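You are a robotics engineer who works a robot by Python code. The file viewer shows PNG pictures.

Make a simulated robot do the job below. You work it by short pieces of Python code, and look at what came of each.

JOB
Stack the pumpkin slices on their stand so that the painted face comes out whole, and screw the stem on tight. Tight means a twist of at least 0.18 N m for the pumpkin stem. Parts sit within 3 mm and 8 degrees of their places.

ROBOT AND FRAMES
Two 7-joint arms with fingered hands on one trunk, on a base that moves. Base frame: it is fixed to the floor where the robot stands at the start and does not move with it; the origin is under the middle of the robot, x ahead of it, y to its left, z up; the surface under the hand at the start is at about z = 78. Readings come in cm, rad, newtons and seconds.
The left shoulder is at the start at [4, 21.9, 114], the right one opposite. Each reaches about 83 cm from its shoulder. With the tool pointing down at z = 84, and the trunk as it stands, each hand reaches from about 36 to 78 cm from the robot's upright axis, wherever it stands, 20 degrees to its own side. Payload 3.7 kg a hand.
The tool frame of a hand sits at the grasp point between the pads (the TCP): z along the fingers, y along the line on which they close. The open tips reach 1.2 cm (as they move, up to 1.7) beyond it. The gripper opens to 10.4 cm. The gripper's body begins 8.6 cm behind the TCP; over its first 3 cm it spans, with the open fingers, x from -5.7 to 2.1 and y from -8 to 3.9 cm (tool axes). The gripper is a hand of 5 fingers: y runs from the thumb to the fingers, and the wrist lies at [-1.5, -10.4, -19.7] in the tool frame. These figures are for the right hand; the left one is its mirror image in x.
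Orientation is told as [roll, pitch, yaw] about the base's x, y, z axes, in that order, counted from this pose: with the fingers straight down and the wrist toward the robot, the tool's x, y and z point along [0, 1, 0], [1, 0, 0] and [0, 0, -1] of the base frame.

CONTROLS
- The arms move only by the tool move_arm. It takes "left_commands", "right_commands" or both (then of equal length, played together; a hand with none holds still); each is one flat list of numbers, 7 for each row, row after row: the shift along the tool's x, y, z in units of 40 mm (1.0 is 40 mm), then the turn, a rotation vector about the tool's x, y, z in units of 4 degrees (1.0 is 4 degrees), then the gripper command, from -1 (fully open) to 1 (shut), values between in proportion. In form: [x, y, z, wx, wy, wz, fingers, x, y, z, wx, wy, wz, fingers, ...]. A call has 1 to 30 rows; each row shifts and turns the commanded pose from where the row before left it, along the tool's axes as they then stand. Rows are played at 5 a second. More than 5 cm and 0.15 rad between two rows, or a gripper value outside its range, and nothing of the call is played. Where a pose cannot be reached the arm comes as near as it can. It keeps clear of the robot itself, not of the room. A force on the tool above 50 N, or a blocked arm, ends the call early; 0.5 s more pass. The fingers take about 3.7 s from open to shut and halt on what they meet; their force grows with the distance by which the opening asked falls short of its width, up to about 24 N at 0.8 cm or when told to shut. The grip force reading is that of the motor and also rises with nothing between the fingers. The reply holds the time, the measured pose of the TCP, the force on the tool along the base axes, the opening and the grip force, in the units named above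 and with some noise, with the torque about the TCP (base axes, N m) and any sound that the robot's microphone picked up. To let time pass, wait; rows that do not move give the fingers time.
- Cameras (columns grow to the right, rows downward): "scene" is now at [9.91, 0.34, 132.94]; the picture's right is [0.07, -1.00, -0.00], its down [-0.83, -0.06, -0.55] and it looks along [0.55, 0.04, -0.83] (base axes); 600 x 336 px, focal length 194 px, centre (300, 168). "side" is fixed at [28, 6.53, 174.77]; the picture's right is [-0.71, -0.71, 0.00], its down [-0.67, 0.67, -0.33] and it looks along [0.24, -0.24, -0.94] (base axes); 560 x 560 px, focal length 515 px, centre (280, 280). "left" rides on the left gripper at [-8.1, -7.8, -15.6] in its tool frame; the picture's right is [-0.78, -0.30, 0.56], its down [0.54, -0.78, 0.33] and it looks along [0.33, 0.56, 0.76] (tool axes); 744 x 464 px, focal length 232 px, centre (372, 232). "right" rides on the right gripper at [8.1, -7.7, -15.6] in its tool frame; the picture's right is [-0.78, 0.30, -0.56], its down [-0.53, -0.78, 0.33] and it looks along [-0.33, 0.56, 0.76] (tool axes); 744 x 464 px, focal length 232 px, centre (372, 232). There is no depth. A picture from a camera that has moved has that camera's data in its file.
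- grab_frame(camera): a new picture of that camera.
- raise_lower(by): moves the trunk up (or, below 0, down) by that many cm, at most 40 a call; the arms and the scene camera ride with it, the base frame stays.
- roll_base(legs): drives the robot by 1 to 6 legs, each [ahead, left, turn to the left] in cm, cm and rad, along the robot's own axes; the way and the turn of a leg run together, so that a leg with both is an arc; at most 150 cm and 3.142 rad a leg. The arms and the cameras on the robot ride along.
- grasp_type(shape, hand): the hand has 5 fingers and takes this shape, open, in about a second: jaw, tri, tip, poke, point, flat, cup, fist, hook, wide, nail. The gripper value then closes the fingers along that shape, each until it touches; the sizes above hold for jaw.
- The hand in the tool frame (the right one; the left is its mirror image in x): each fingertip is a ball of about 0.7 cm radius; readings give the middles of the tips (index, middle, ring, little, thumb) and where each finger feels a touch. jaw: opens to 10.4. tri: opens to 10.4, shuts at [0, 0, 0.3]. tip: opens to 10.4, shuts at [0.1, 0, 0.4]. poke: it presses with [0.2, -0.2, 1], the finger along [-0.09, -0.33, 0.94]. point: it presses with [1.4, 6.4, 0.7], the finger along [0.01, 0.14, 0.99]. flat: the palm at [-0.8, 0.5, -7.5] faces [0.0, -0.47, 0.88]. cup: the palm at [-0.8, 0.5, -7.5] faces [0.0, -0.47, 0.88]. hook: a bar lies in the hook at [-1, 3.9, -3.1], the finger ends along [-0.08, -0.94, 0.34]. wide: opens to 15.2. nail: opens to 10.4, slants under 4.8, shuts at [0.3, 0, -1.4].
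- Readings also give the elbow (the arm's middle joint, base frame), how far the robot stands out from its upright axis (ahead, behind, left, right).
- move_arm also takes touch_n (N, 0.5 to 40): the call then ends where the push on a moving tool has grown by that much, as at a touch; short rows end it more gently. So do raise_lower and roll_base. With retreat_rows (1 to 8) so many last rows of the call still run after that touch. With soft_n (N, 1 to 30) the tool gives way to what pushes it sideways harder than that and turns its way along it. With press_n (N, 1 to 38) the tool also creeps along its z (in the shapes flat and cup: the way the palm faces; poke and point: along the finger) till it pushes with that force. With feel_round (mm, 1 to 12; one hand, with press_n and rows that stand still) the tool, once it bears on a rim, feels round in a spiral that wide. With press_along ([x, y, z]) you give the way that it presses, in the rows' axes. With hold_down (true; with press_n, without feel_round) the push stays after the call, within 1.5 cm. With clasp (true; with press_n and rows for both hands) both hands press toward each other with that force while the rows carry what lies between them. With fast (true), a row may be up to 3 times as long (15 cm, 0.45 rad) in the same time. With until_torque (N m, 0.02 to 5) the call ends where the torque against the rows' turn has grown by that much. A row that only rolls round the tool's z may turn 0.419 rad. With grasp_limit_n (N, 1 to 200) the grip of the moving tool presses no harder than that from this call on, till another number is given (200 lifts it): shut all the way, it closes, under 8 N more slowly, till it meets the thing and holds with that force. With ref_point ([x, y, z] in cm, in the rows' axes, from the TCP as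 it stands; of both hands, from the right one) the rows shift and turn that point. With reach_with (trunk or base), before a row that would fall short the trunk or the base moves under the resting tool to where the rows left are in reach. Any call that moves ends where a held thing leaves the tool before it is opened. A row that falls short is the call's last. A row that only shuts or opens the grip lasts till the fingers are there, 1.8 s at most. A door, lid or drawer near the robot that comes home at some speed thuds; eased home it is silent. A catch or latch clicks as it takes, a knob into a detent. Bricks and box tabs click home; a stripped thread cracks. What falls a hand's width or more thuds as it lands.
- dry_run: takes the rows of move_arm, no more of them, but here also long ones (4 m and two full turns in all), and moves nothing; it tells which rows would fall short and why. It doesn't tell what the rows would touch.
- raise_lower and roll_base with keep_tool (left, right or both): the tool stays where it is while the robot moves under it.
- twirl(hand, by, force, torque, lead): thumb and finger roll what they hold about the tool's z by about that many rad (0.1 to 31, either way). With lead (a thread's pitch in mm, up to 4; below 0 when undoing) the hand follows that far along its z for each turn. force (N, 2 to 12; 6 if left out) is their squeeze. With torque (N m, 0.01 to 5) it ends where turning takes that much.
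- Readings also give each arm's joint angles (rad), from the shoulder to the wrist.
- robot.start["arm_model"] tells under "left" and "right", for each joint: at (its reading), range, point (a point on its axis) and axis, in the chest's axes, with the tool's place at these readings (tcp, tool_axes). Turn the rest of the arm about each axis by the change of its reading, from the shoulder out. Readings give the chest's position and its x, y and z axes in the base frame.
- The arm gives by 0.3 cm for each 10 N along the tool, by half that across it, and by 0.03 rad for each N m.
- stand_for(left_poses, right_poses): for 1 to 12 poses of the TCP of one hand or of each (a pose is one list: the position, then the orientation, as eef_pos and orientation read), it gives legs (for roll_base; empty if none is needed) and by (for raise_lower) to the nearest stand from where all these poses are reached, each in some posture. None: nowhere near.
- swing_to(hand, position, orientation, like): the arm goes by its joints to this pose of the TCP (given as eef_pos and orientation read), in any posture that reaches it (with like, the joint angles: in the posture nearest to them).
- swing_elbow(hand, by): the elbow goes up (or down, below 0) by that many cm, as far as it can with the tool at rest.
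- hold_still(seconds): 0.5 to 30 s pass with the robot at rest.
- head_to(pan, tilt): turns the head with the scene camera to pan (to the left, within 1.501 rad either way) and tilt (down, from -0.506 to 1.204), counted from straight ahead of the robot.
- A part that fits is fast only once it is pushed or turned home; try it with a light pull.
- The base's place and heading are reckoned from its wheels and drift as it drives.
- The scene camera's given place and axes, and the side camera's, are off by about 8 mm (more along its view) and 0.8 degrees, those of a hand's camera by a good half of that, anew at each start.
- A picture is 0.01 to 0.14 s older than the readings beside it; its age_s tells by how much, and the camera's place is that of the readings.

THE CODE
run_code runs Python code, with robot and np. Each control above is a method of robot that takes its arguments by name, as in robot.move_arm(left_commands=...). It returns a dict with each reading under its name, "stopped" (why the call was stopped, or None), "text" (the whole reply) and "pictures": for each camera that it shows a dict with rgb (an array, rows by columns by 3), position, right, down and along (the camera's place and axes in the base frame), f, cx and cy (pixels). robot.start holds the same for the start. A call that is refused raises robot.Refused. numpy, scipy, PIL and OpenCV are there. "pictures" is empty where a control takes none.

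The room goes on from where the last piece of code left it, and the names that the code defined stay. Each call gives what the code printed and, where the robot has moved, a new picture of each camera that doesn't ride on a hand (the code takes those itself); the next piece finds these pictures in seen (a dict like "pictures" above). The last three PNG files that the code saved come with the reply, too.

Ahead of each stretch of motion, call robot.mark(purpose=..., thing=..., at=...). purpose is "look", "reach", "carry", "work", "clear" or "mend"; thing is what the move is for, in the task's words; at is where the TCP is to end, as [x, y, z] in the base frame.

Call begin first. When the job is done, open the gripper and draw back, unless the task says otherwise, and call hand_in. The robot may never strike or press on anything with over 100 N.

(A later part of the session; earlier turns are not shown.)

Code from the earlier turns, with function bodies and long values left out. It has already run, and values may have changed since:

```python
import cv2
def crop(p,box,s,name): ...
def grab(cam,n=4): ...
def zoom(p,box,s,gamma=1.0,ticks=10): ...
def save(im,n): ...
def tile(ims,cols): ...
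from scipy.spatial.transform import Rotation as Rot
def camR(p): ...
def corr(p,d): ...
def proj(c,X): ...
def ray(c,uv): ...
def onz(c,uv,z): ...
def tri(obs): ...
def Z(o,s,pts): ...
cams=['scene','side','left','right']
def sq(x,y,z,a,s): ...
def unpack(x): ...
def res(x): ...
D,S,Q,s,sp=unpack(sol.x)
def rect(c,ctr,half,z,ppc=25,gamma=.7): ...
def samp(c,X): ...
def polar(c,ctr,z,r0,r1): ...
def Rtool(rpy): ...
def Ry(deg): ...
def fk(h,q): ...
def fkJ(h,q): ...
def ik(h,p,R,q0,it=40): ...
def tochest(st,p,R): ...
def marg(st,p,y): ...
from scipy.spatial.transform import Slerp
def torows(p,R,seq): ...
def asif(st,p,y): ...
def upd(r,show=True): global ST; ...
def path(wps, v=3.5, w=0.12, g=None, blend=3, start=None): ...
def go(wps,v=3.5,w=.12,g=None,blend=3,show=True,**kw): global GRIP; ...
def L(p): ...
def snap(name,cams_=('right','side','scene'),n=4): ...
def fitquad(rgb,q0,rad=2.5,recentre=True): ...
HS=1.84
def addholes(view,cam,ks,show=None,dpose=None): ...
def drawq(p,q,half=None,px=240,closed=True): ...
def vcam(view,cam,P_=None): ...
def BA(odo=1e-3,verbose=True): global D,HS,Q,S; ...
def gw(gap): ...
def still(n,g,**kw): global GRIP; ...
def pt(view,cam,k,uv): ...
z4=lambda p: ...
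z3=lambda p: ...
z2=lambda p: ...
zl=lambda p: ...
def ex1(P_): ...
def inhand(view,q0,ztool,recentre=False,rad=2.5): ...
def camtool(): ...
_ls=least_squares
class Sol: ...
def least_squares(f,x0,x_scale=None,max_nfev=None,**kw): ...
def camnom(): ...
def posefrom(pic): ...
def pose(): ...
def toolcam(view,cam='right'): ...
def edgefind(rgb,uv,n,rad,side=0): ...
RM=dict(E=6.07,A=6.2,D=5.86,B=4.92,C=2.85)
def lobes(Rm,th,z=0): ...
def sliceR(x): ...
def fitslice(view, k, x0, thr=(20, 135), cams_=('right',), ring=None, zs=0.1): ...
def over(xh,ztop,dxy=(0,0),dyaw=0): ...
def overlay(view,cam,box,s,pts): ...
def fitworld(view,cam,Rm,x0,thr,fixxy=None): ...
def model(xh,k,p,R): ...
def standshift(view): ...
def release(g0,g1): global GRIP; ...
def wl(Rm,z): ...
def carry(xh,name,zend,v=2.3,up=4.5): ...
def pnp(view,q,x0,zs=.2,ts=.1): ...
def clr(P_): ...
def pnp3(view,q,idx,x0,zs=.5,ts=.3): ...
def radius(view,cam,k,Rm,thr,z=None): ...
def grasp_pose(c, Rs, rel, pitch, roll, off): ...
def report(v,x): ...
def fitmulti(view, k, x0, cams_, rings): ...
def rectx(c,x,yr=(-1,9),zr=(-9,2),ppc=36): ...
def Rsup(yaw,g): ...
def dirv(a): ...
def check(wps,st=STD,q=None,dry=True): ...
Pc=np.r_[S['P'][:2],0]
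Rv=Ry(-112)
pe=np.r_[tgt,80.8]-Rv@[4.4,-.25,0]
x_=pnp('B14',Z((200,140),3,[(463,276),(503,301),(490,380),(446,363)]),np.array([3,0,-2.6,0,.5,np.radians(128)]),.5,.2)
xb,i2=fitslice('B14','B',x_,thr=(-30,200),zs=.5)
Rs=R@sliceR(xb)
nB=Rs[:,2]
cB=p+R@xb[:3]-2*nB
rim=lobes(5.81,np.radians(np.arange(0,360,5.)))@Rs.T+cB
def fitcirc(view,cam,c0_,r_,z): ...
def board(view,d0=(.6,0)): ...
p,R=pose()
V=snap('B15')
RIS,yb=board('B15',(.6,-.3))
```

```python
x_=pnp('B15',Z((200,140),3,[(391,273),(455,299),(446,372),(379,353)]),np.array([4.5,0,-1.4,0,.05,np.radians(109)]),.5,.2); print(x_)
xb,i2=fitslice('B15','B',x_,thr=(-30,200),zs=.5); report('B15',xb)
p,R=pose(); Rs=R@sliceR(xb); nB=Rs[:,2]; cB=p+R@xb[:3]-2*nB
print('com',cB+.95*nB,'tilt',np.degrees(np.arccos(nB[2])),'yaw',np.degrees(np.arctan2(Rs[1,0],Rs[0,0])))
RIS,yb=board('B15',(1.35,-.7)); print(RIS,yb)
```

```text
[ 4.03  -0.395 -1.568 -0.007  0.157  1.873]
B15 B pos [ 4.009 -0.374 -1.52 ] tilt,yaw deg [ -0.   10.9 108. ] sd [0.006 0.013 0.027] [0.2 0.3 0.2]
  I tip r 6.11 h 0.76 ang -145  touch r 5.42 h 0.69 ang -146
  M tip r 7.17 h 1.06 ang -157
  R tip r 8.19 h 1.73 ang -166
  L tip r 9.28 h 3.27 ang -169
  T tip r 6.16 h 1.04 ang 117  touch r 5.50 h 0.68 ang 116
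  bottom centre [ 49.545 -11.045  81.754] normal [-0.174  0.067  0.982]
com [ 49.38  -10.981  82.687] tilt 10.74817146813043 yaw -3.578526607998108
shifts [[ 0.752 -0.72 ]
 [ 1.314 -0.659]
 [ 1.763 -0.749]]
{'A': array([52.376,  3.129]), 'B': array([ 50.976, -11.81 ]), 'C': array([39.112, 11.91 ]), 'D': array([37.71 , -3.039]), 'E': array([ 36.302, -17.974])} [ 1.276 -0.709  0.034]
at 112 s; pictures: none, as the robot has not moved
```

```python
p,R=pose()
s1=path([(p-1.3*dirv(-22)+[0,0,.3],Rv)],v=.4,blend=1,g=gw(7.7))
s2=path([(p-2.0*dirv(-22)+[0,0,6],Rv)],v=1.3,blend=2,start=s1[-1][:2],g=gw(7.7))
s2=[(a,b,g if a[2]<85.2 else gw(3.6)) for a,b,g in s2]; s2+=[s2[-1]]*3
GRIP=gw(3.6); r=upd(robot.move_arm(right_commands=torows(p,R,s1+s2)))
V=snap('B16',cams)
def rectz(c,z,xr=(-7,4),yr=(-2,8),ppc=50):
    xs=xr[0]+(np.arange(int((xr[1]-xr[0])*ppc))+.5)/ppc; ys=yr[0]+(np.arange(int((yr[1]-yr[0])*ppc))+.5)/ppc
    X,Y=np.meshgrid(xs,ys); uv=proj(c,np.c_[X.ravel(),Y.ravel(),np.full(X.size,z)])-.5
    im=cv2.remap(c['rgb'],uv[:,0].reshape(X.shape).astype(np.float32),uv[:,1].reshape(X.shape).astype(np.float32),cv2.INTER_CUBIC); im=np.ascontiguousarray((255*(im/255.)**.6).astype(np.uint8))
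    for x in range(xr[0]+1,xr[1]):
        cv2.putText(im,str(x),(int((x-xr[0])*ppc)-4,12),0,.4,(255,255,255))
        for y in range(yr[0]+1,yr[1]): cv2.circle(im,(int((x-xr[0])*ppc),int((y-yr[0])*ppc)),1,(255,255,255),-1); cv2.putText(im,str(y),(2,int((y-yr[0])*ppc)+4),0,.4,(255,255,255))
    return im
print(toolcam('B16','side')['pos'],toolcam('B16','scene')['pos'])
save(tile([rectz(toolcam('B16','side'),-3.3),rectz(toolcam('B16','scene'),-3.3),rectx(toolcam('B16'),.6,(-5,7),(-9,2),45),zoom(V['right'],(220,170,460,400),2.3,.7,20)],2),'a.png')
```

```text
t 114.2 stopped None pos [43.24, -9.03, 88.03] rpy [   0.34    0.   -111.96] F [-0.7, -0.1, -0.7] T [0.03, 0.01, 0.0] gap 3.76 grip 0.0
  q [1.611, 0.387, -1.977, 1.726, -1.211, 1.702, 0.625] tips [[0.63, 2.51, 0.41], [-1.1, 2.59, 0.39], [-2.8, 2.49, -0.06], [-4.34, 2.91, -1.22], [0.02, -2.54, 0.34]]
   ['left_mean force: [-0.04, 0.03, 0.07]', 'right_mean force: [0.0, -0.34, -0.05]', "right joints allow a turn about the tool's z of: [2.443, -3.491]"]
[-19.06   -7.792 -86.242] [-27.639  11.173 -49.776]
at 114 s; pictures: scene, side, a.png
```

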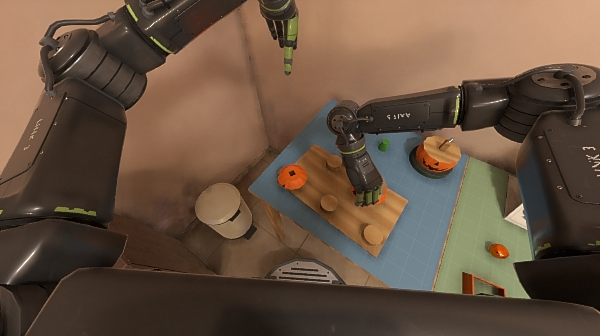

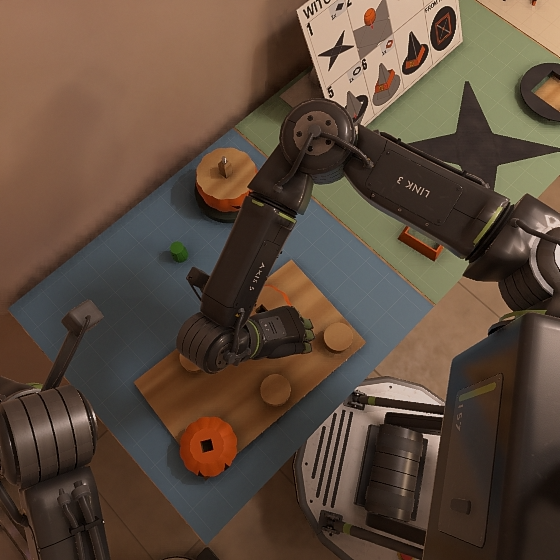

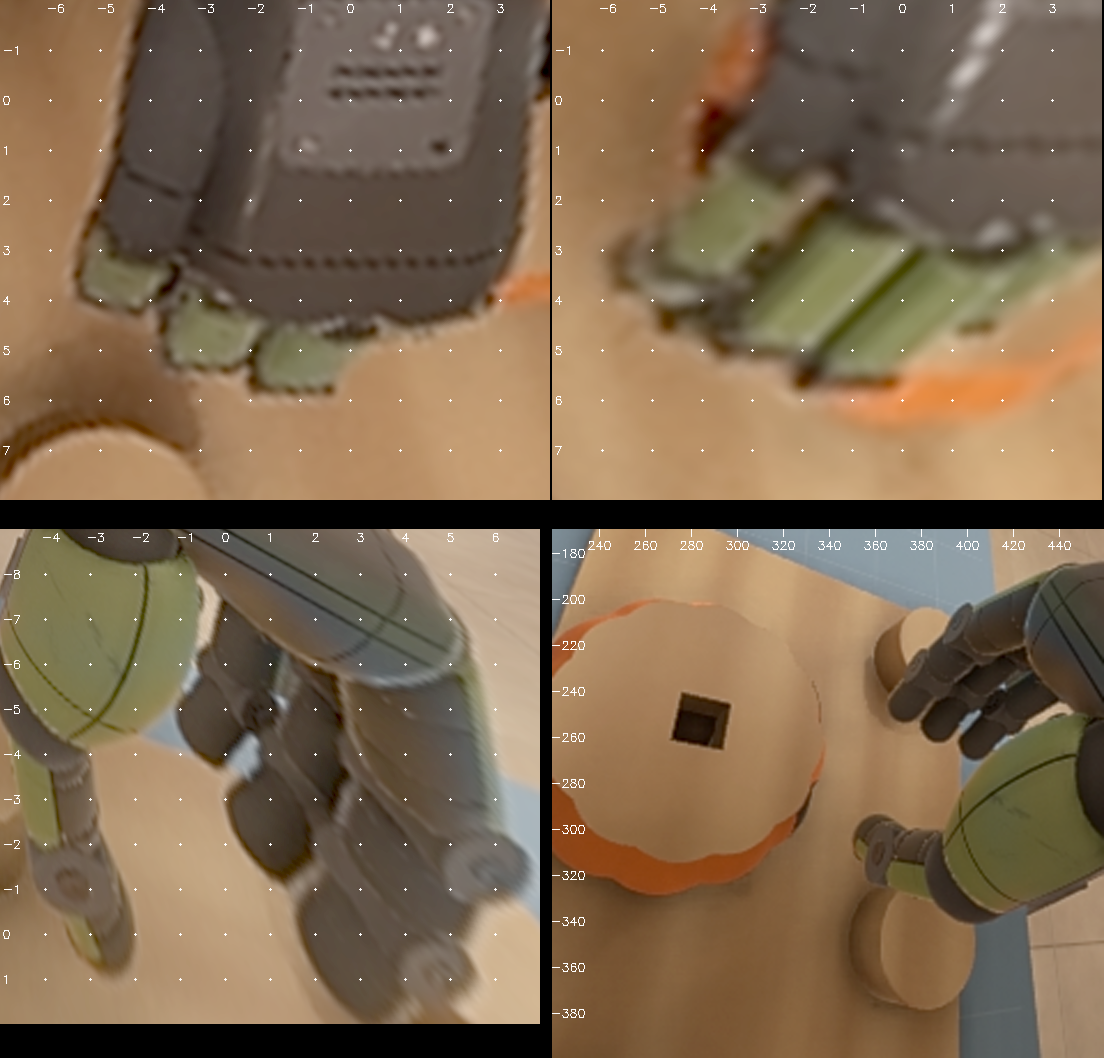

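```python
c=vcam('B16','right'); q=fitquad(c['rgb'],proj(c,sq(49.45,-11,83.57,np.radians(-3.6),HS))); X=onz(c,q,83.575); Bc=X.mean(0); e=np.roll(X,-1,0)-X; yawB=np.angle(np.exp(4j*np.arctan2(e[:,1],e[:,0])).mean())/4
print('B',Bc,np.degrees(yawB),np.linalg.norm(e,axis=1))
def handpts(g=3.76):
    d=(g-3.76)/2; pts=[]
    F={.62:[(2.5,.41),(3.1,-1.15),(4.0,-3.2),(3.1,-7.6)],-1.1:[(2.59,.39),(3.95,-.8),(5.0,-3.2),(3.3,-7.6)],-2.8:[(2.5,-.06),(3.7,-1.2),(4.5,-3.5),(2.9,-7.8)],-4.5:[(2.9,-1.2),(3.3,-2.6),(3.45,-4.6),(2.3,-8.2)]}
    for x,J in F.items():
        J=np.array(J)+np.c_[np.array([1,.8,.5,0])*d,np.zeros(4)]; rr=[.68,.74,.8,1.15]
        for i in range(3):
            for t in (0,.5,1): pts.append([x,*(J[i]*(1-t)+J[i+1]*t),rr[i]*(1-t)+rr[i+1]*t])
        pts.append([x,1.3,-10,1.4])
    pts+=[[0,-2.54-d,.34,.7],[0,-3.3-d,-1,.8],[0,-4-d,-2.5,.9]]
    return np.array(pts)
def cyl(P_,c,r_,z0,z1,taper=0):
    dr=np.linalg.norm(P_[:,:2]-c[:2],axis=1)-(r_-taper*np.clip(P_[:,2]-z0,0,z1-z0)); dz=np.maximum(z0-P_[:,2],P_[:,2]-z1)
    return np.where((dr<0)&(dz<0),np.maximum(dr,dz),np.hypot(np.clip(dr,0,None),np.clip(dz,0,None)))
def clear(p,R,g,slices):
    H_=handpts(g); W=H_[:,:3]@R.T+p
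    return [round(float(v),2) for v in ((W[:,2]-78.71-H_[:,3]).min(),min((cyl(W,RIS[k],2.65,78,81.58)-H_[:,3]).min() for k in RIS),min((cyl(W,c_,r_,81.58,83.58,tp_)-H_[:,3]).min() for c_,r_,tp_ in slices))]
yb_=5; Rb=Rsup(yb_,25); pgB=np.r_[Bc[:2],82.92]-3.0*dirv(yb_)+Rb@[.2,0,0]; preB=pgB-4.1*dirv(yb_)
p,R=pose()
wps=[(np.r_[42.6,-10.5,90.0],Slerp([0,1],Rot.from_matrix([R,Rb]))(.45).as_matrix()),(preB+[0,0,4.5],Rb),(preB+[0,0,.3],Rb)]
seq=path(wps,v=1.6,w=.12); cl=[clear(a,b,3.76,[(Bc,5.9,.47)]) for a,b,_ in seq]; print(cl,clear(pgB,Rb,3.76,[(Bc,5.9,.47)]))
d=robot.dry_run(right_commands=torows(p,R,seq+[(pgB,Rb,0),(pgB+[0,0,4],Rsup(yb_,0),0),(Pc-3.8*dirv(12)+[0,0,94],Rsup(12,-4),0),(Pc-3.8*dirv(12)+[0,0,88.5],Rsup(12,-4),0),(Pc-9*dirv(12)+[0,0,89],Rsup(12,-4),0)]))['text'];print(d)
```

```text
B [ 49.509 -11.052  83.575] -3.9835055399025605 [1.843 1.851 1.853 1.837]
[[8.2, 7.27, 3.65], [8.26, 7.38, 3.84], [8.36, 7.36, 4.11], [8.47, 7.35, 4.38], [8.58, 7.28, 4.65], [8.71, 7.22, 4.9], [8.61, 7.01, 4.92], [8.31, 6.65, 4.73], [7.79, 6.08, 4.33], [7.14, 5.48, 3.94], [6.52, 4.95, 3.57], [5.93, 4.48, 3.22], [5.38, 4.09, 2.9], [4.61, 3.53, 2.5], [3.52, 2.68, 2.2], [2.07, 1.7, 1.6], [1.04, 1.34, 1.27], [0.53, 1.33, 1.25]] [0.23, 1.63, 0.22]
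right hand would fall short: row 21, 22, 23 (row 21: joint 3, 5 at its end (1 is at the shoulder); short by 19.1 cm and 0.105 rad; another posture of the arm reaches the last pose; with reach_with the robot looks for a place from which the rows are in reach)
right fingertips at the last pose, as now bent (base frame): [[65.6, -28.0, 86.6], [65.2, -26.4, 86.5], [64.5, -24.9, 86.6], [63.0, -23.6, 86.2], [65.0, -27.5, 91.6]]
at 114 s; pictures: scene, side
```

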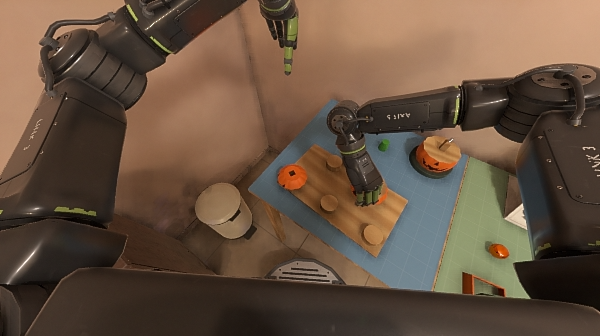

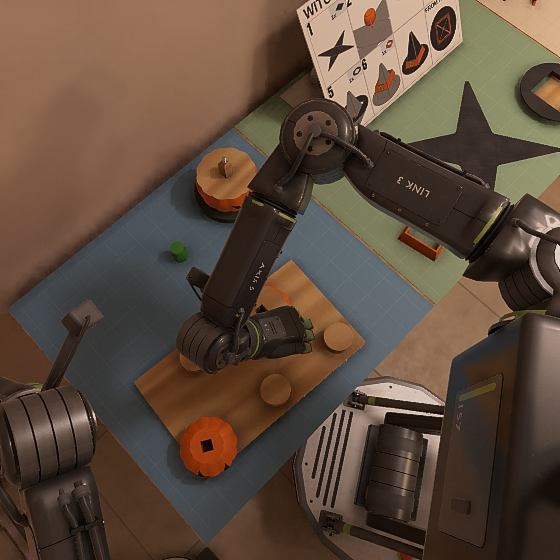

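```python
for yb_ in (0,-5,-10,-15,-20):
    Rb=Rsup(yb_,25); pgB=np.r_[Bc[:2],82.92]-3.0*dirv(yb_)+Rb@[.2,0,0]; preB=pgB-3.7*dirv(yb_); yp=yb_+7.5
    wps=[(np.r_[42.6,-10.5,90.0],Slerp([0,1],Rot.from_matrix([R,Rb]))(.45).as_matrix()),(preB+[0,0,4.5],Rb),(preB+[0,0,.3],Rb),(pgB,Rb),(pgB+[0,0,4],Rsup(yb_,5)),(Pc-3.8*dirv(yp)+[0,0,94],Rsup(yp,-4)),(Pc-3.8*dirv(yp)+[0,0,88.3],Rsup(yp,-4)),(Pc-8*dirv(yp)+[0,0,89],Rsup(yp,-4))]
    print(yb_,clear(preB+[0,0,.3],Rb,3.76,[(Bc,5.9,.47)]),clear(pgB,Rb,3.76,[(Bc,5.9,.47)]),robot.dry_run(right_commands=torows(p,R,[(a,b,0) for a,b in wps]))['text'].split('\n')[0])
qs=[1.4,.3,-2.1,2.1,-2.4,1.7,2.4]
def mg(st,p_,R_,q0=qs):
    q,e,m,pts=ik('right',*tochest(st,p_,R_),q0,30); w=pts[5]
    return -e if e>.01 else min(m.min(),(w[0]-16.5)/15 if w[1]>-25 else 9,q[5]-.3)
Cc=np.r_[RIS['C'],82.9]; out=[]
for x in (-8,-3,2,7):
  for y in (-20,-14,-8,-2):
    for hd in (0,.25,.5,.75):
     for dz in (-3,5):
      st=(x,y,hd,dz)
      pm={g:min(mg(st,Pc-3*dirv(g)+[0,0,z],Rsup(g,-3)) for z in (89,94)) for g in (-25,-10,5,20)}
      b=max((min(pm[g],mg(st,Cc-7*dirv(g-34),Rsup(g-34,25)),mg(st,Cc-2*dirv(g-34)+[0,0,4],Rsup(g-34,5))),g) for g in pm)
      out.append((round(float(b[0]),2),st,b[1],{g:round(float(v),2) for g,v in pm.items()}))
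for o in sorted(out,key=lambda o:-o[0])[:16]: print(o)
```

```text
0 [0.53, 0.32, 1.05] [0.23, 1.08, 0.22] right hand would fall short: row 6, 7, 8 (row 6: joint 3, 5 at its end (1 is at the shoulder); short by 13.1 cm and 0.105 rad; another posture of the arm reaches the last pose; with reach_with the robot looks for a place from which the rows are in reach)
-5 [0.53, -0.54, 1.05] [0.23, 0.75, 0.22] right hand would fall short: row 6, 7, 8 (row 6: joint 3, 5 at its end (1 is at the shoulder); short by 7.1 cm and 0.052 rad; another posture of the arm reaches the last pose; with reach_with the robot looks for a place from which the rows are in reach)
-10 [0.53, -0.67, 1.05] [0.23, 0.63, 0.22] right hand would fall short: row 7, 8 (row 7: joint 3, 5 at its end (1 is at the shoulder); short by 4.8 cm and 0.017 rad; another posture of the arm reaches the last pose; with reach_with the robot looks for a place from which the rows are in reach)
-15 [0.53, -0.76, 1.05] [0.23, 0.68, 0.22] every row is in reach
-20 [0.53, -1.21, 1.05] [0.23, 0.66, 0.22] every row is in reach
(0.22, (-8, -2, 0.5, -3), 5, {-25: 0.3, -10: 0.19, 5: 0.22, 20: -0.08})
(0.19, (-8, -2, 0.75, -3), 5, {-25: 0.21, -10: 0.12, 5: 0.19, 20: -0.12})
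(0.16, (-8, -8, 0.5, -3), 5, {-25: 0.35, -10: 0.22, 5: 0.18, 20: 0.04})
(0.16, (-8, -8, 0.75, 5), -25, {-25: 0.2, -10: -0.02, 5: -0.26, 20: -0.61})
(0.15, (-8, -20, 0.75, -3), 20, {-25: 0.39, -10: 0.23, 5: 0.12, 20: 0.15})
(0.15, (-8, -14, 0.75, -3), 20, {-25: 0.32, -10: 0.17, 5: 0.1, 20: 0.15})
(0.15, (-3, -8, 0.75, -3), 20, {-25: 0.2, -10: 0.07, 5: 0.03, 20: 0.15})
(0.14, (-8, -8, 0.75, -3), -25, {-25: 0.26, -10: 0.13, 5: 0.11, 20: 0.04})
(0.14, (-3, -8, 0.5, -3), 20, {-25: 0.3, -10: 0.15, 5: 0.08, 20: 0.14})
(0.13, (-8, -14, 0.5, -3), 20, {-25: 0.41, -10: 0.27, 5: 0.18, 20: 0.17})
(0.13, (-8, -2, 0.75, 5), -25, {-25: 0.13, -10: -0.1, 5: -0.37, 20: -0.32})
(0.13, (-3, -8, 0.75, 5), -25, {-25: 0.13, -10: -0.13, 5: -0.39, 20: -0.32})
(0.13, (2, -8, 0.75, -3), 20, {-25: 0.16, -10: 0.0, 5: -0.04, 20: 0.26})
(0.11, (-8, -14, 0.5, 5), 20, {-25: 0.36, -10: 0.17, 5: -0.03, 20: 0.13})
(0.11, (-8, -2, 0.5, 5), -25, {-25: 0.24, -10: 0.03, 5: 0.0, 20: -0.17})
(0.11, (-3, -14, 0.75, -3), 20, {-25: 0.28, -10: 0.11, 5: 0.02, 20: 0.11})
at 114 s; pictures: scene, side
```

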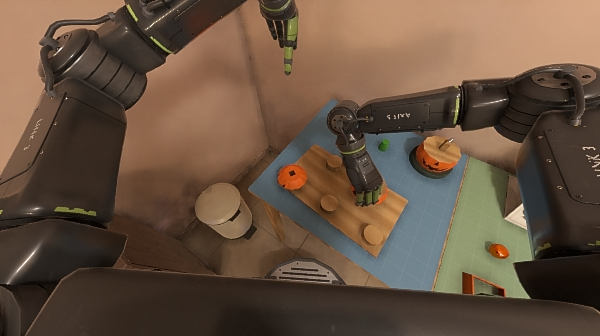

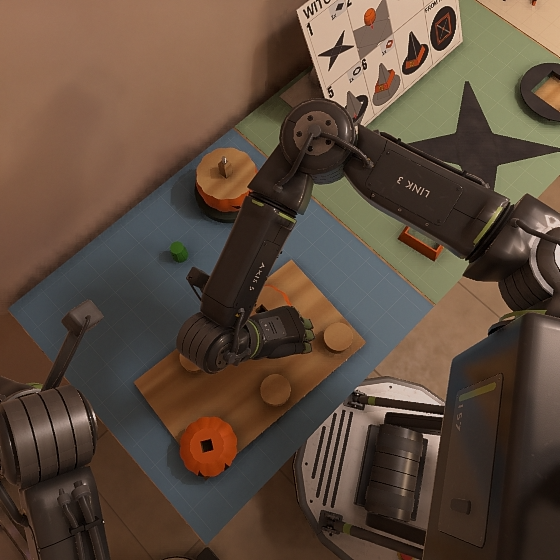

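```python
p,R=pose()
yb_=-20; Rb=Rsup(yb_,25); pgB=np.r_[Bc[:2],82.92]-3.0*dirv(yb_)+Rb@[.2,0,0]
for ya,dirn in ((0,3),(-5,3),(-10,5),(-20,8),(-20,14),(-20,20)):
    Ra=Rsup(ya,28); preB=np.r_[Bc[:2],83.15]-6.6*dirv(dirn)
    seq=path([(pgB,Rb)],v=.7,w=.06,blend=1,start=(preB,Ra)); print(ya,dirn,clear(preB,Ra,3.76,[(Bc,5.9,.47)]),np.min([clear(a,b,3.76,[(Bc,5.9,.47)]) for a,b,_ in seq],0),np.min([clear(preB+[0,0,z],Ra,3.76,[(Bc,5.9,.47)]) for z in np.arange(0,5,.3)],0))
for yp in (-16,-12.5,-9):
  for g in (-8,-3,4):
    wps=[(np.r_[42.6,-10.5,90.0],Slerp([0,1],Rot.from_matrix([R,Ra]))(.45).as_matrix()),(preB+[0,0,4.5],Ra),(preB,Ra),(pgB,Rb),(pgB+[1,0,4],Rsup(yb_,4)),(Pc-3.8*dirv(yp)+[0,0,94],Rsup(yp,g)),(Pc-3.8*dirv(yp)+[0,0,88.3],Rsup(yp,g)),(Pc-8*dirv(yp)+[0,0,89],Rsup(yp,g))]
    print(yp,g,robot.dry_run(right_commands=torows(p,R,[(a,b,0) for a,b in wps]))['text'].split('\n')[0][:140])
```

```text
0 3 [0.59, 0.5, 0.96] [ 0.23 -0.1   0.13] [0.59 0.5  0.9 ]
-5 3 [0.59, 0.19, 0.96] [ 0.23 -0.17  0.13] [0.59 0.19 0.83]
-10 5 [0.59, 0.08, 0.96] [ 0.23 -0.1   0.09] [0.59 0.08 0.69]
-20 8 [0.59, 0.03, 0.63] [0.23 0.03 0.06] [0.59 0.03 0.41]
-20 14 [0.59, 0.53, 0.37] [0.23 0.4  0.02] [0.59 0.53 0.18]
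-20 20 [0.59, 1.15, 0.14] [ 0.23  0.56 -0.02] [ 0.59  1.15 -0.13]
-16 -8 every row is in reach
-16 -3 every row is in reach
-16 4 every row is in reach
-12.5 -8 every row is in reach
-12.5 -3 every row is in reach
-12.5 4 every row is in reach
-9 -8 every row is in reach
-9 -3 every row is in reach
-9 4 every row is in reach
at 114 s; pictures: scene, side
```

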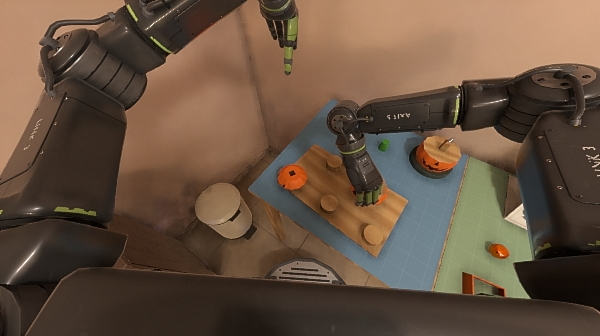

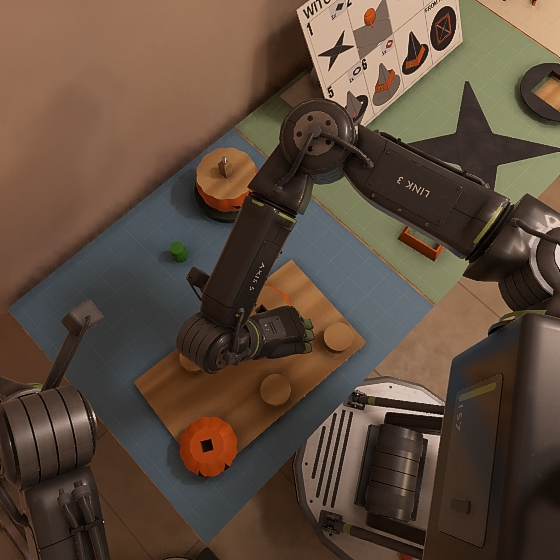

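```python
yb_=-18; Rb=Rsup(yb_,25); pgB=np.r_[Bc[:2],82.92]-3.0*dirv(yb_)+Rb@[.25,0,0]
Ra=Rsup(-8,25); preB=np.r_[Bc[:2],83.05]-6.9*dirv(16)
cl2=np.min([clear(a,b,3.76,[(Bc,5.9,.47)]) for a,b,_ in path([(pgB,Rb)],v=.5,w=.06,blend=1,start=(preB,Ra))],0)
wps=[(np.r_[42.6,-11,89.5],Slerp([0,1],Rot.from_matrix([R,Ra]))(.45).as_matrix()),(preB+[-.3,0,4.5],Ra),(preB,Ra)]
cl1=np.min([clear(a,b,3.76,[(Bc,5.9,.47)]) for a,b,_ in path(wps,v=1.2,w=.12)],0); print(cl1,cl2)
assert cl1.min()>.3 and cl2[1]>.4
robot.mark(purpose='reach',thing='eye pumpkin slice',at=L(pgB))
r=go(wps,v=1.2,w=.12)
V=snap('B17',cams); p,R=pose(); print(p,preB,clear(p,R,3.76,[(Bc,5.9,.47)]))
M=np.r_[lobes(4.87,np.radians(np.arange(0,360,15.))),sq(0,0,0,0,HS),lobes(5.81,np.radians(np.arange(90,300,15.)),-2)]@Rot.from_euler('z',yawB).as_matrix().T+Bc
save(tile([overlay('B17','right',(260,160,480,380),3.6,M),zoom(V['scene'],(315,155,405,235),8,.7)],2),'a.png')
```

```text
[0.36 1.25 0.81] [0.23 0.48 0.15]
t 118.5 stopped None pos [42.55, -13.05, 83.13] rpy [ -0.57  64.92 171.6 ] F [-1.0, -1.5, -0.2] T [0.0, 0.01, -0.05] gap 3.76 grip 0.1
  q [1.405, 0.389, -2.175, 2.265, -2.356, 1.635, 2.738] tips [[0.63, 2.51, 0.41], [-1.1, 2.59, 0.39], [-2.8, 2.49, -0.06], [-4.34, 2.91, -1.22], [0.02, -2.54, 0.34]]
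   ["right joints allow a turn about the tool's z of: [0.524, -1.745]"]
[ 42.659 -13.027  83.288] [ 42.876 -12.954  83.05 ] [0.6, 1.37, 1.09]
at 119 s; pictures: scene, side, a.png
```

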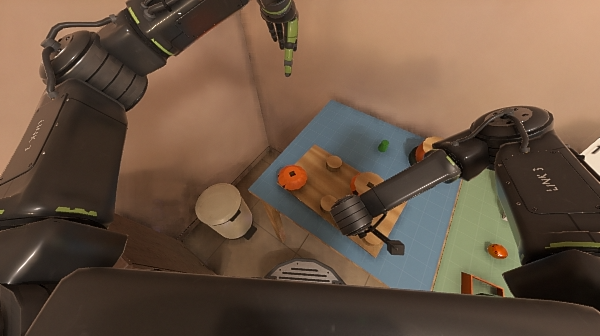

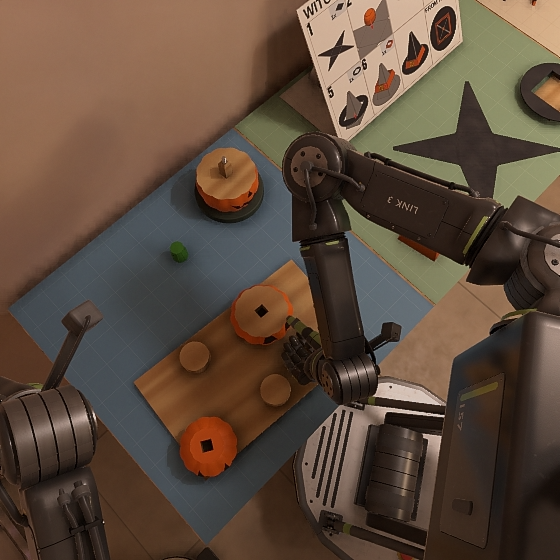

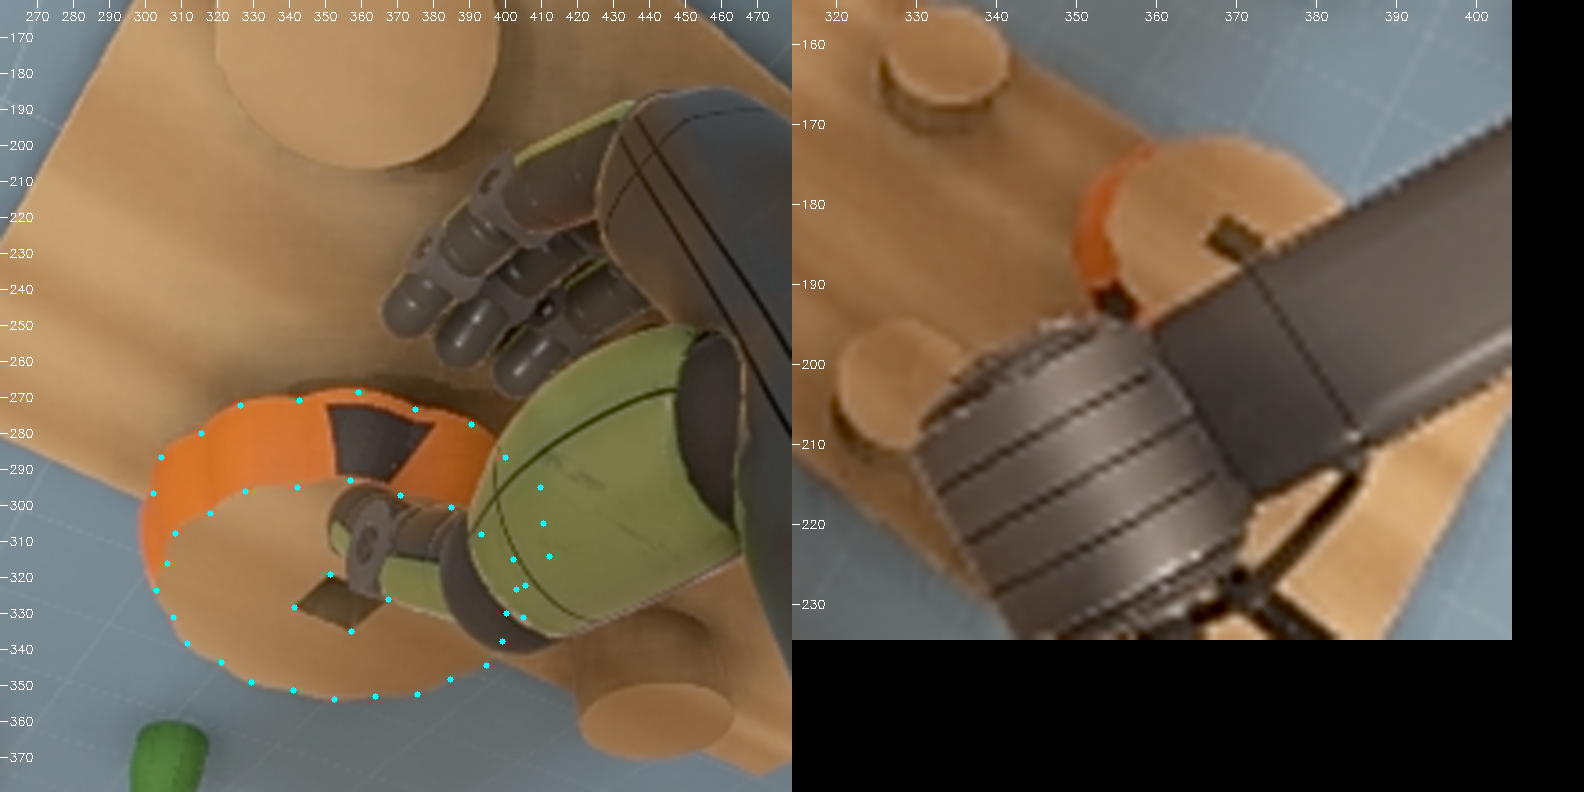

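```python
p,R=pose(); sl=Slerp([0,1],Rot.from_matrix([R,Rb]))
m=p+(pgB-p)*.2; m[2]=82.9
r=go([(m,sl(.2).as_matrix())],v=.5,w=.05,blend=1,touch_n=3); print(pose()[0])
assert not r['stopped']
r=go([(pgB,Rb)],v=.5,w=.05,blend=1,touch_n=3)
V=snap('B18',cams); p,R=pose(); print(p,pgB,clear(p,R,3.76,[(Bc,5.9,.47)]))
save(tile([overlay('B18','right',(260,160,480,380),3.6,M),overlay('B18','side',(220,270,340,390),6,M)],2),'a.png')
```

```text
t 119.5 stopped None pos [43.38, -12.42, 82.75] rpy [ -0.06  64.69 169.71] F [0.1, -1.4, 0.6] T [-0.02, 0.01, 0.03] gap 3.73 grip 0.0
  q [1.401, 0.389, -2.152, 2.215, -2.327, 1.62, 2.726] tips [[0.63, 2.51, 0.41], [-1.1, 2.48, 0.36], [-2.8, 2.49, -0.06], [-4.34, 2.91, -1.22], [0.02, -2.54, 0.34]]
   ['right_touch: [-, [-1.0, 4.62, -0.49], -, -, -]', "right joints allow a turn about the tool's z of: [0.524, -1.745]"]
[ 43.408 -12.567  82.85 ]
t 121.6 stopped None pos [46.57, -10.35, 82.89] rpy [  0.11  65.09 162.38] F [0.6, 0.2, -0.2] T [0.01, 0.01, -0.01] gap 3.79 grip 0.0
  q [1.424, 0.374, -2.087, 2.053, -2.217, 1.587, 2.691] tips [[0.63, 2.51, 0.41], [-1.14, 2.61, 0.35], [-2.8, 2.49, -0.06], [-4.34, 2.91, -1.22], [0.02, -2.54, 0.34]]
   ["right joints allow a turn about the tool's z of: [0.524, -1.745]"]
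[ 46.696 -10.365  83.042] [ 46.579 -10.363  82.92 ] [0.34, 0.8, 0.1]
at 122 s; pictures: scene, side, a.png
```

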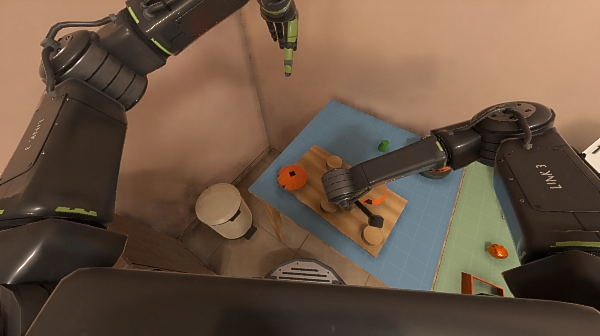

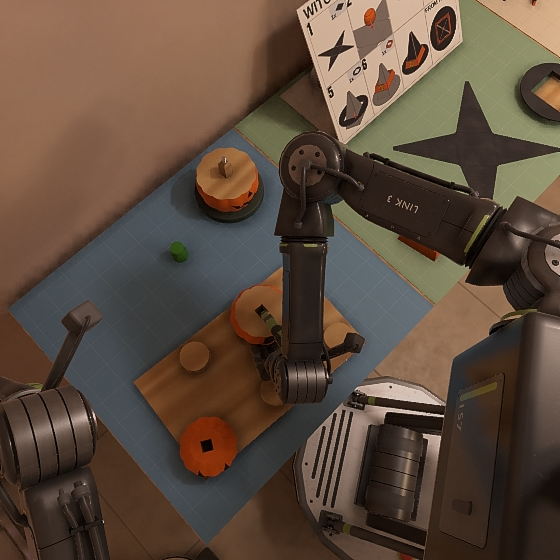

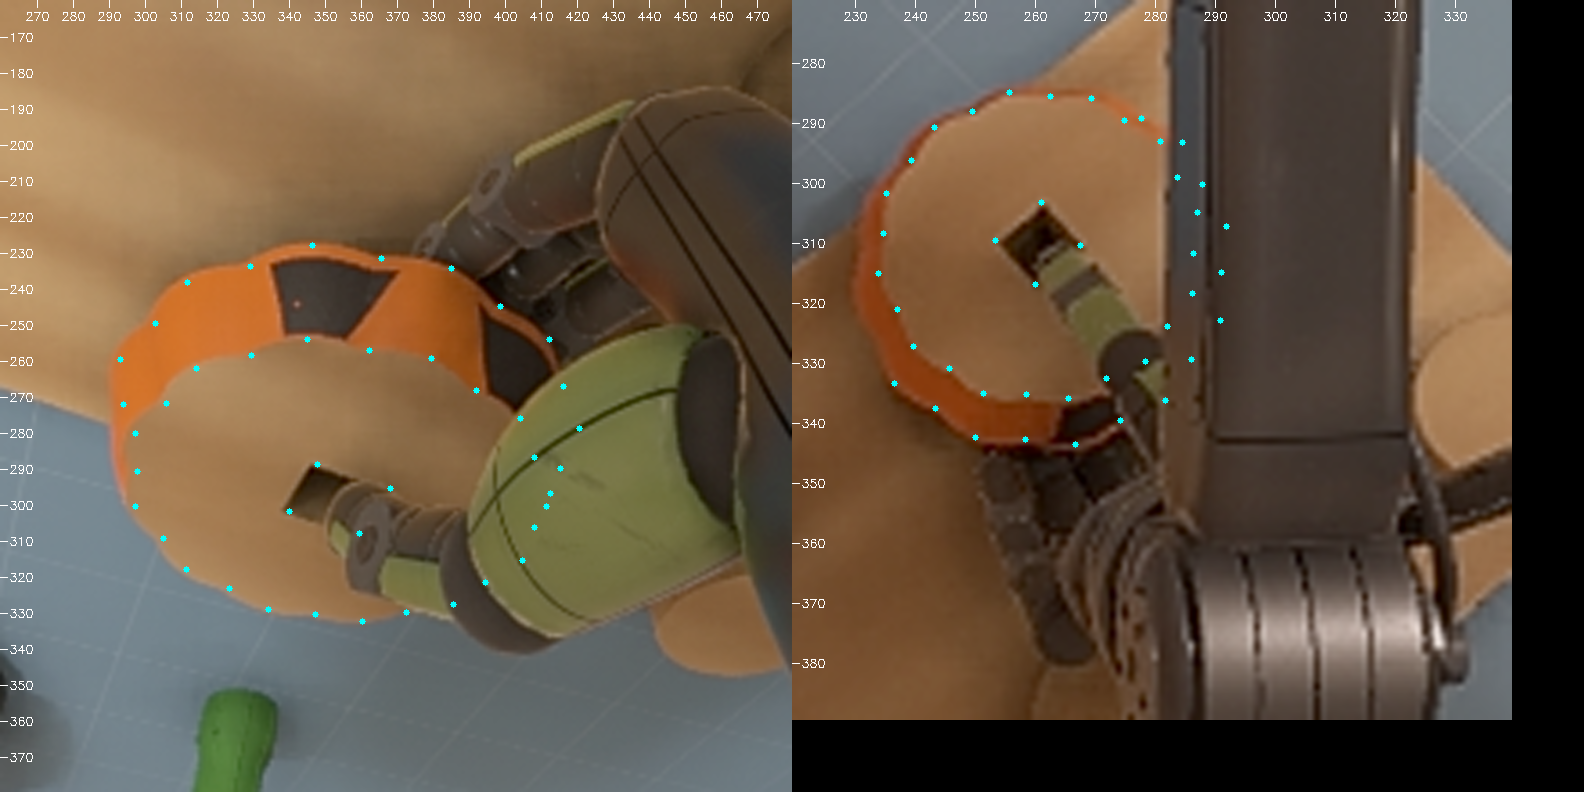

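```python
def wmodel(x,k,rb): return Rot.from_rotvec(x[3:]).apply(np.r_[lobes(RM[k],np.radians(np.arange(0,360,15.))),sq(0,0,0,0,HS),lobes(rb,np.radians(np.arange(90,300,15.)),-2)])+x[:3]
r=still(2,1,grasp_limit_n=14)
V=snap('B19')
xw=fitmulti('B19','B',np.r_[Bc+[.1,0,.25],0.02,.05,yawB],('side','right'),[(4.87,0),(5.81,-2)]); xw=fitmulti('B19','B',xw,('side','right'),[(4.87,0),(5.81,-2)]); print(xw[:3],np.degrees(xw[3:]))
M=wmodel(xw,'B',5.81)
save(tile([overlay('B19','right',(260,160,480,380),3.6,M),overlay('B19','side',(220,270,340,390),6,M)],2),'a.png')
```

```text
t 123.2 stopped None pos [46.59, -10.39, 82.92] rpy [  0.11  65.32 162.32] F [0.7, 0.3, 1.7] T [0.0, -0.11, 0.02] gap 1.91 grip 14.0
  q [1.424, 0.374, -2.089, 2.054, -2.218, 1.588, 2.693] tips [[0.51, 1.5, 0.45], [-1.13, 1.62, 0.35], [-2.69, 1.91, 0.02], [-4.33, 1.39, -1.16], [0.03, -1.65, 0.18]]
   ['left_mean force: [-0.23, 0.06, -0.02]', 'right_mean force: [0.23, 0.06, 0.26]', 'right_touch: [[0.65, 1.09, 0.17], [-1.09, 1.12, 0.23], [-2.73, 1.27, -0.35], -, [0.01, -1.08, 0.38]]', "right joints allow a turn about the tool's z of: [0.524, -1.745]"]
[ 49.576 -11.211  83.846] [ 0.693  1.566 -4.983]
at 123 s; pictures: scene, side, a.png
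```

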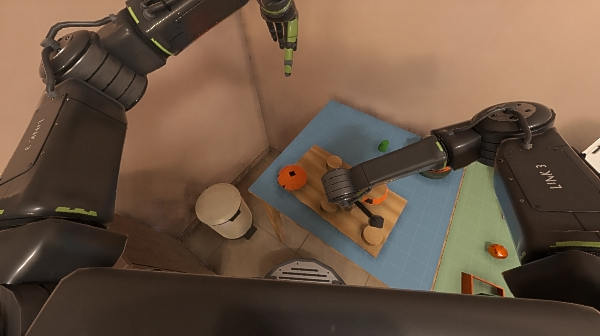

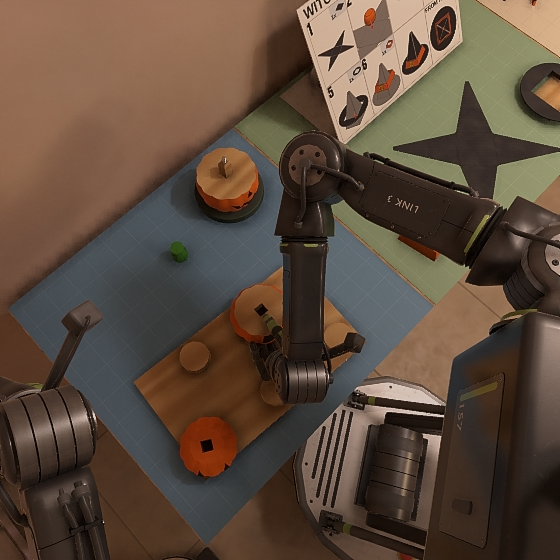

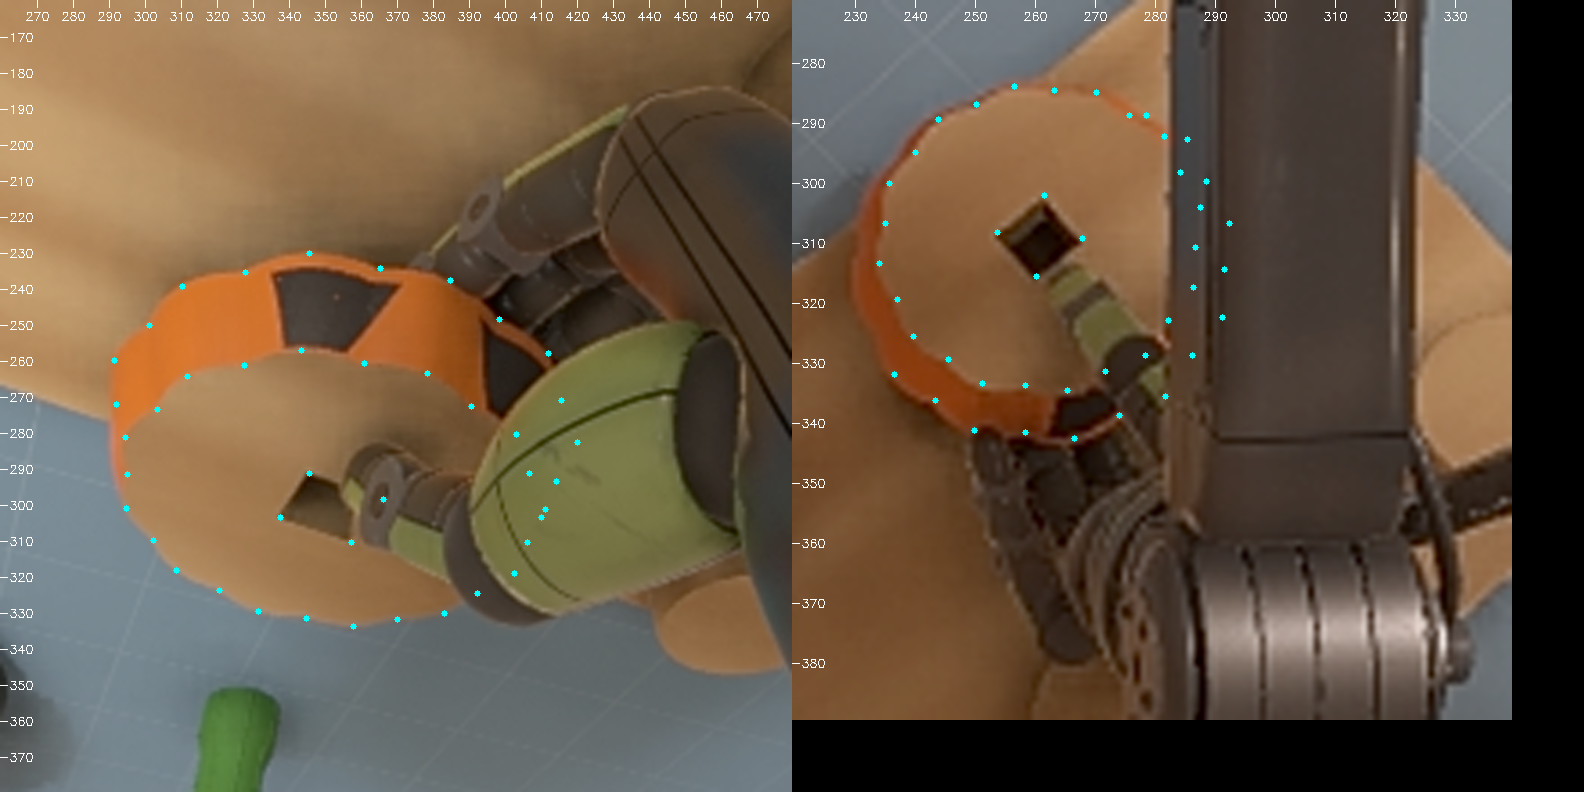

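```python
robot.mark(purpose='carry',thing='eye pumpkin slice',at=L(Pc-3.5*dirv(-10)+[0,0,88.5]))
p,R=pose(); wps=[(p+[0,0,3.0],Rsup(yb_,6))]
print(np.min([clear(a,b,2,[(Bc,5.9,.47)]) for a,b,_ in path(wps,v=.5,w=.06)],0))
r=go(wps,v=.5,w=.06,blend=2)
V=snap('B20'); print(pose()[0])
save(tile([zoom(V['right'],(260,160,480,380),3.6,.7),zoom(V['side'],(220,270,340,390),6,.7),zoom(V['scene'],(330,150,410,220),9,.7)],2),'a.png')
```

```text
[ 0.8   0.96 -1.63]
t 125.1 stopped None pos [46.66, -10.42, 85.82] rpy [ -0.97  83.88 160.94] F [0.9, 0.4, -1.0] T [-0.01, 0.04, -0.02] gap 1.86 grip 14.2
  q [1.4, 0.194, -2.171, 2.016, -2.279, 1.885, 2.854] tips [[0.51, 1.5, 0.45], [-1.02, 1.6, 0.42], [-2.77, 1.81, -0.01], [-4.28, 1.17, -1.19], [0.16, -1.5, 0.26]]
   ['right_touch: [[0.54, 1.0, 0.33], [-1.15, 0.99, 0.39], -, [-3.92, 1.26, -0.83], [0.09, -1.0, 0.38]]', "right joints allow a turn about the tool's z of: [0.349, -1.396]"]
[ 46.712 -10.58   85.881]
at 125 s; pictures: scene, side, a.png
```

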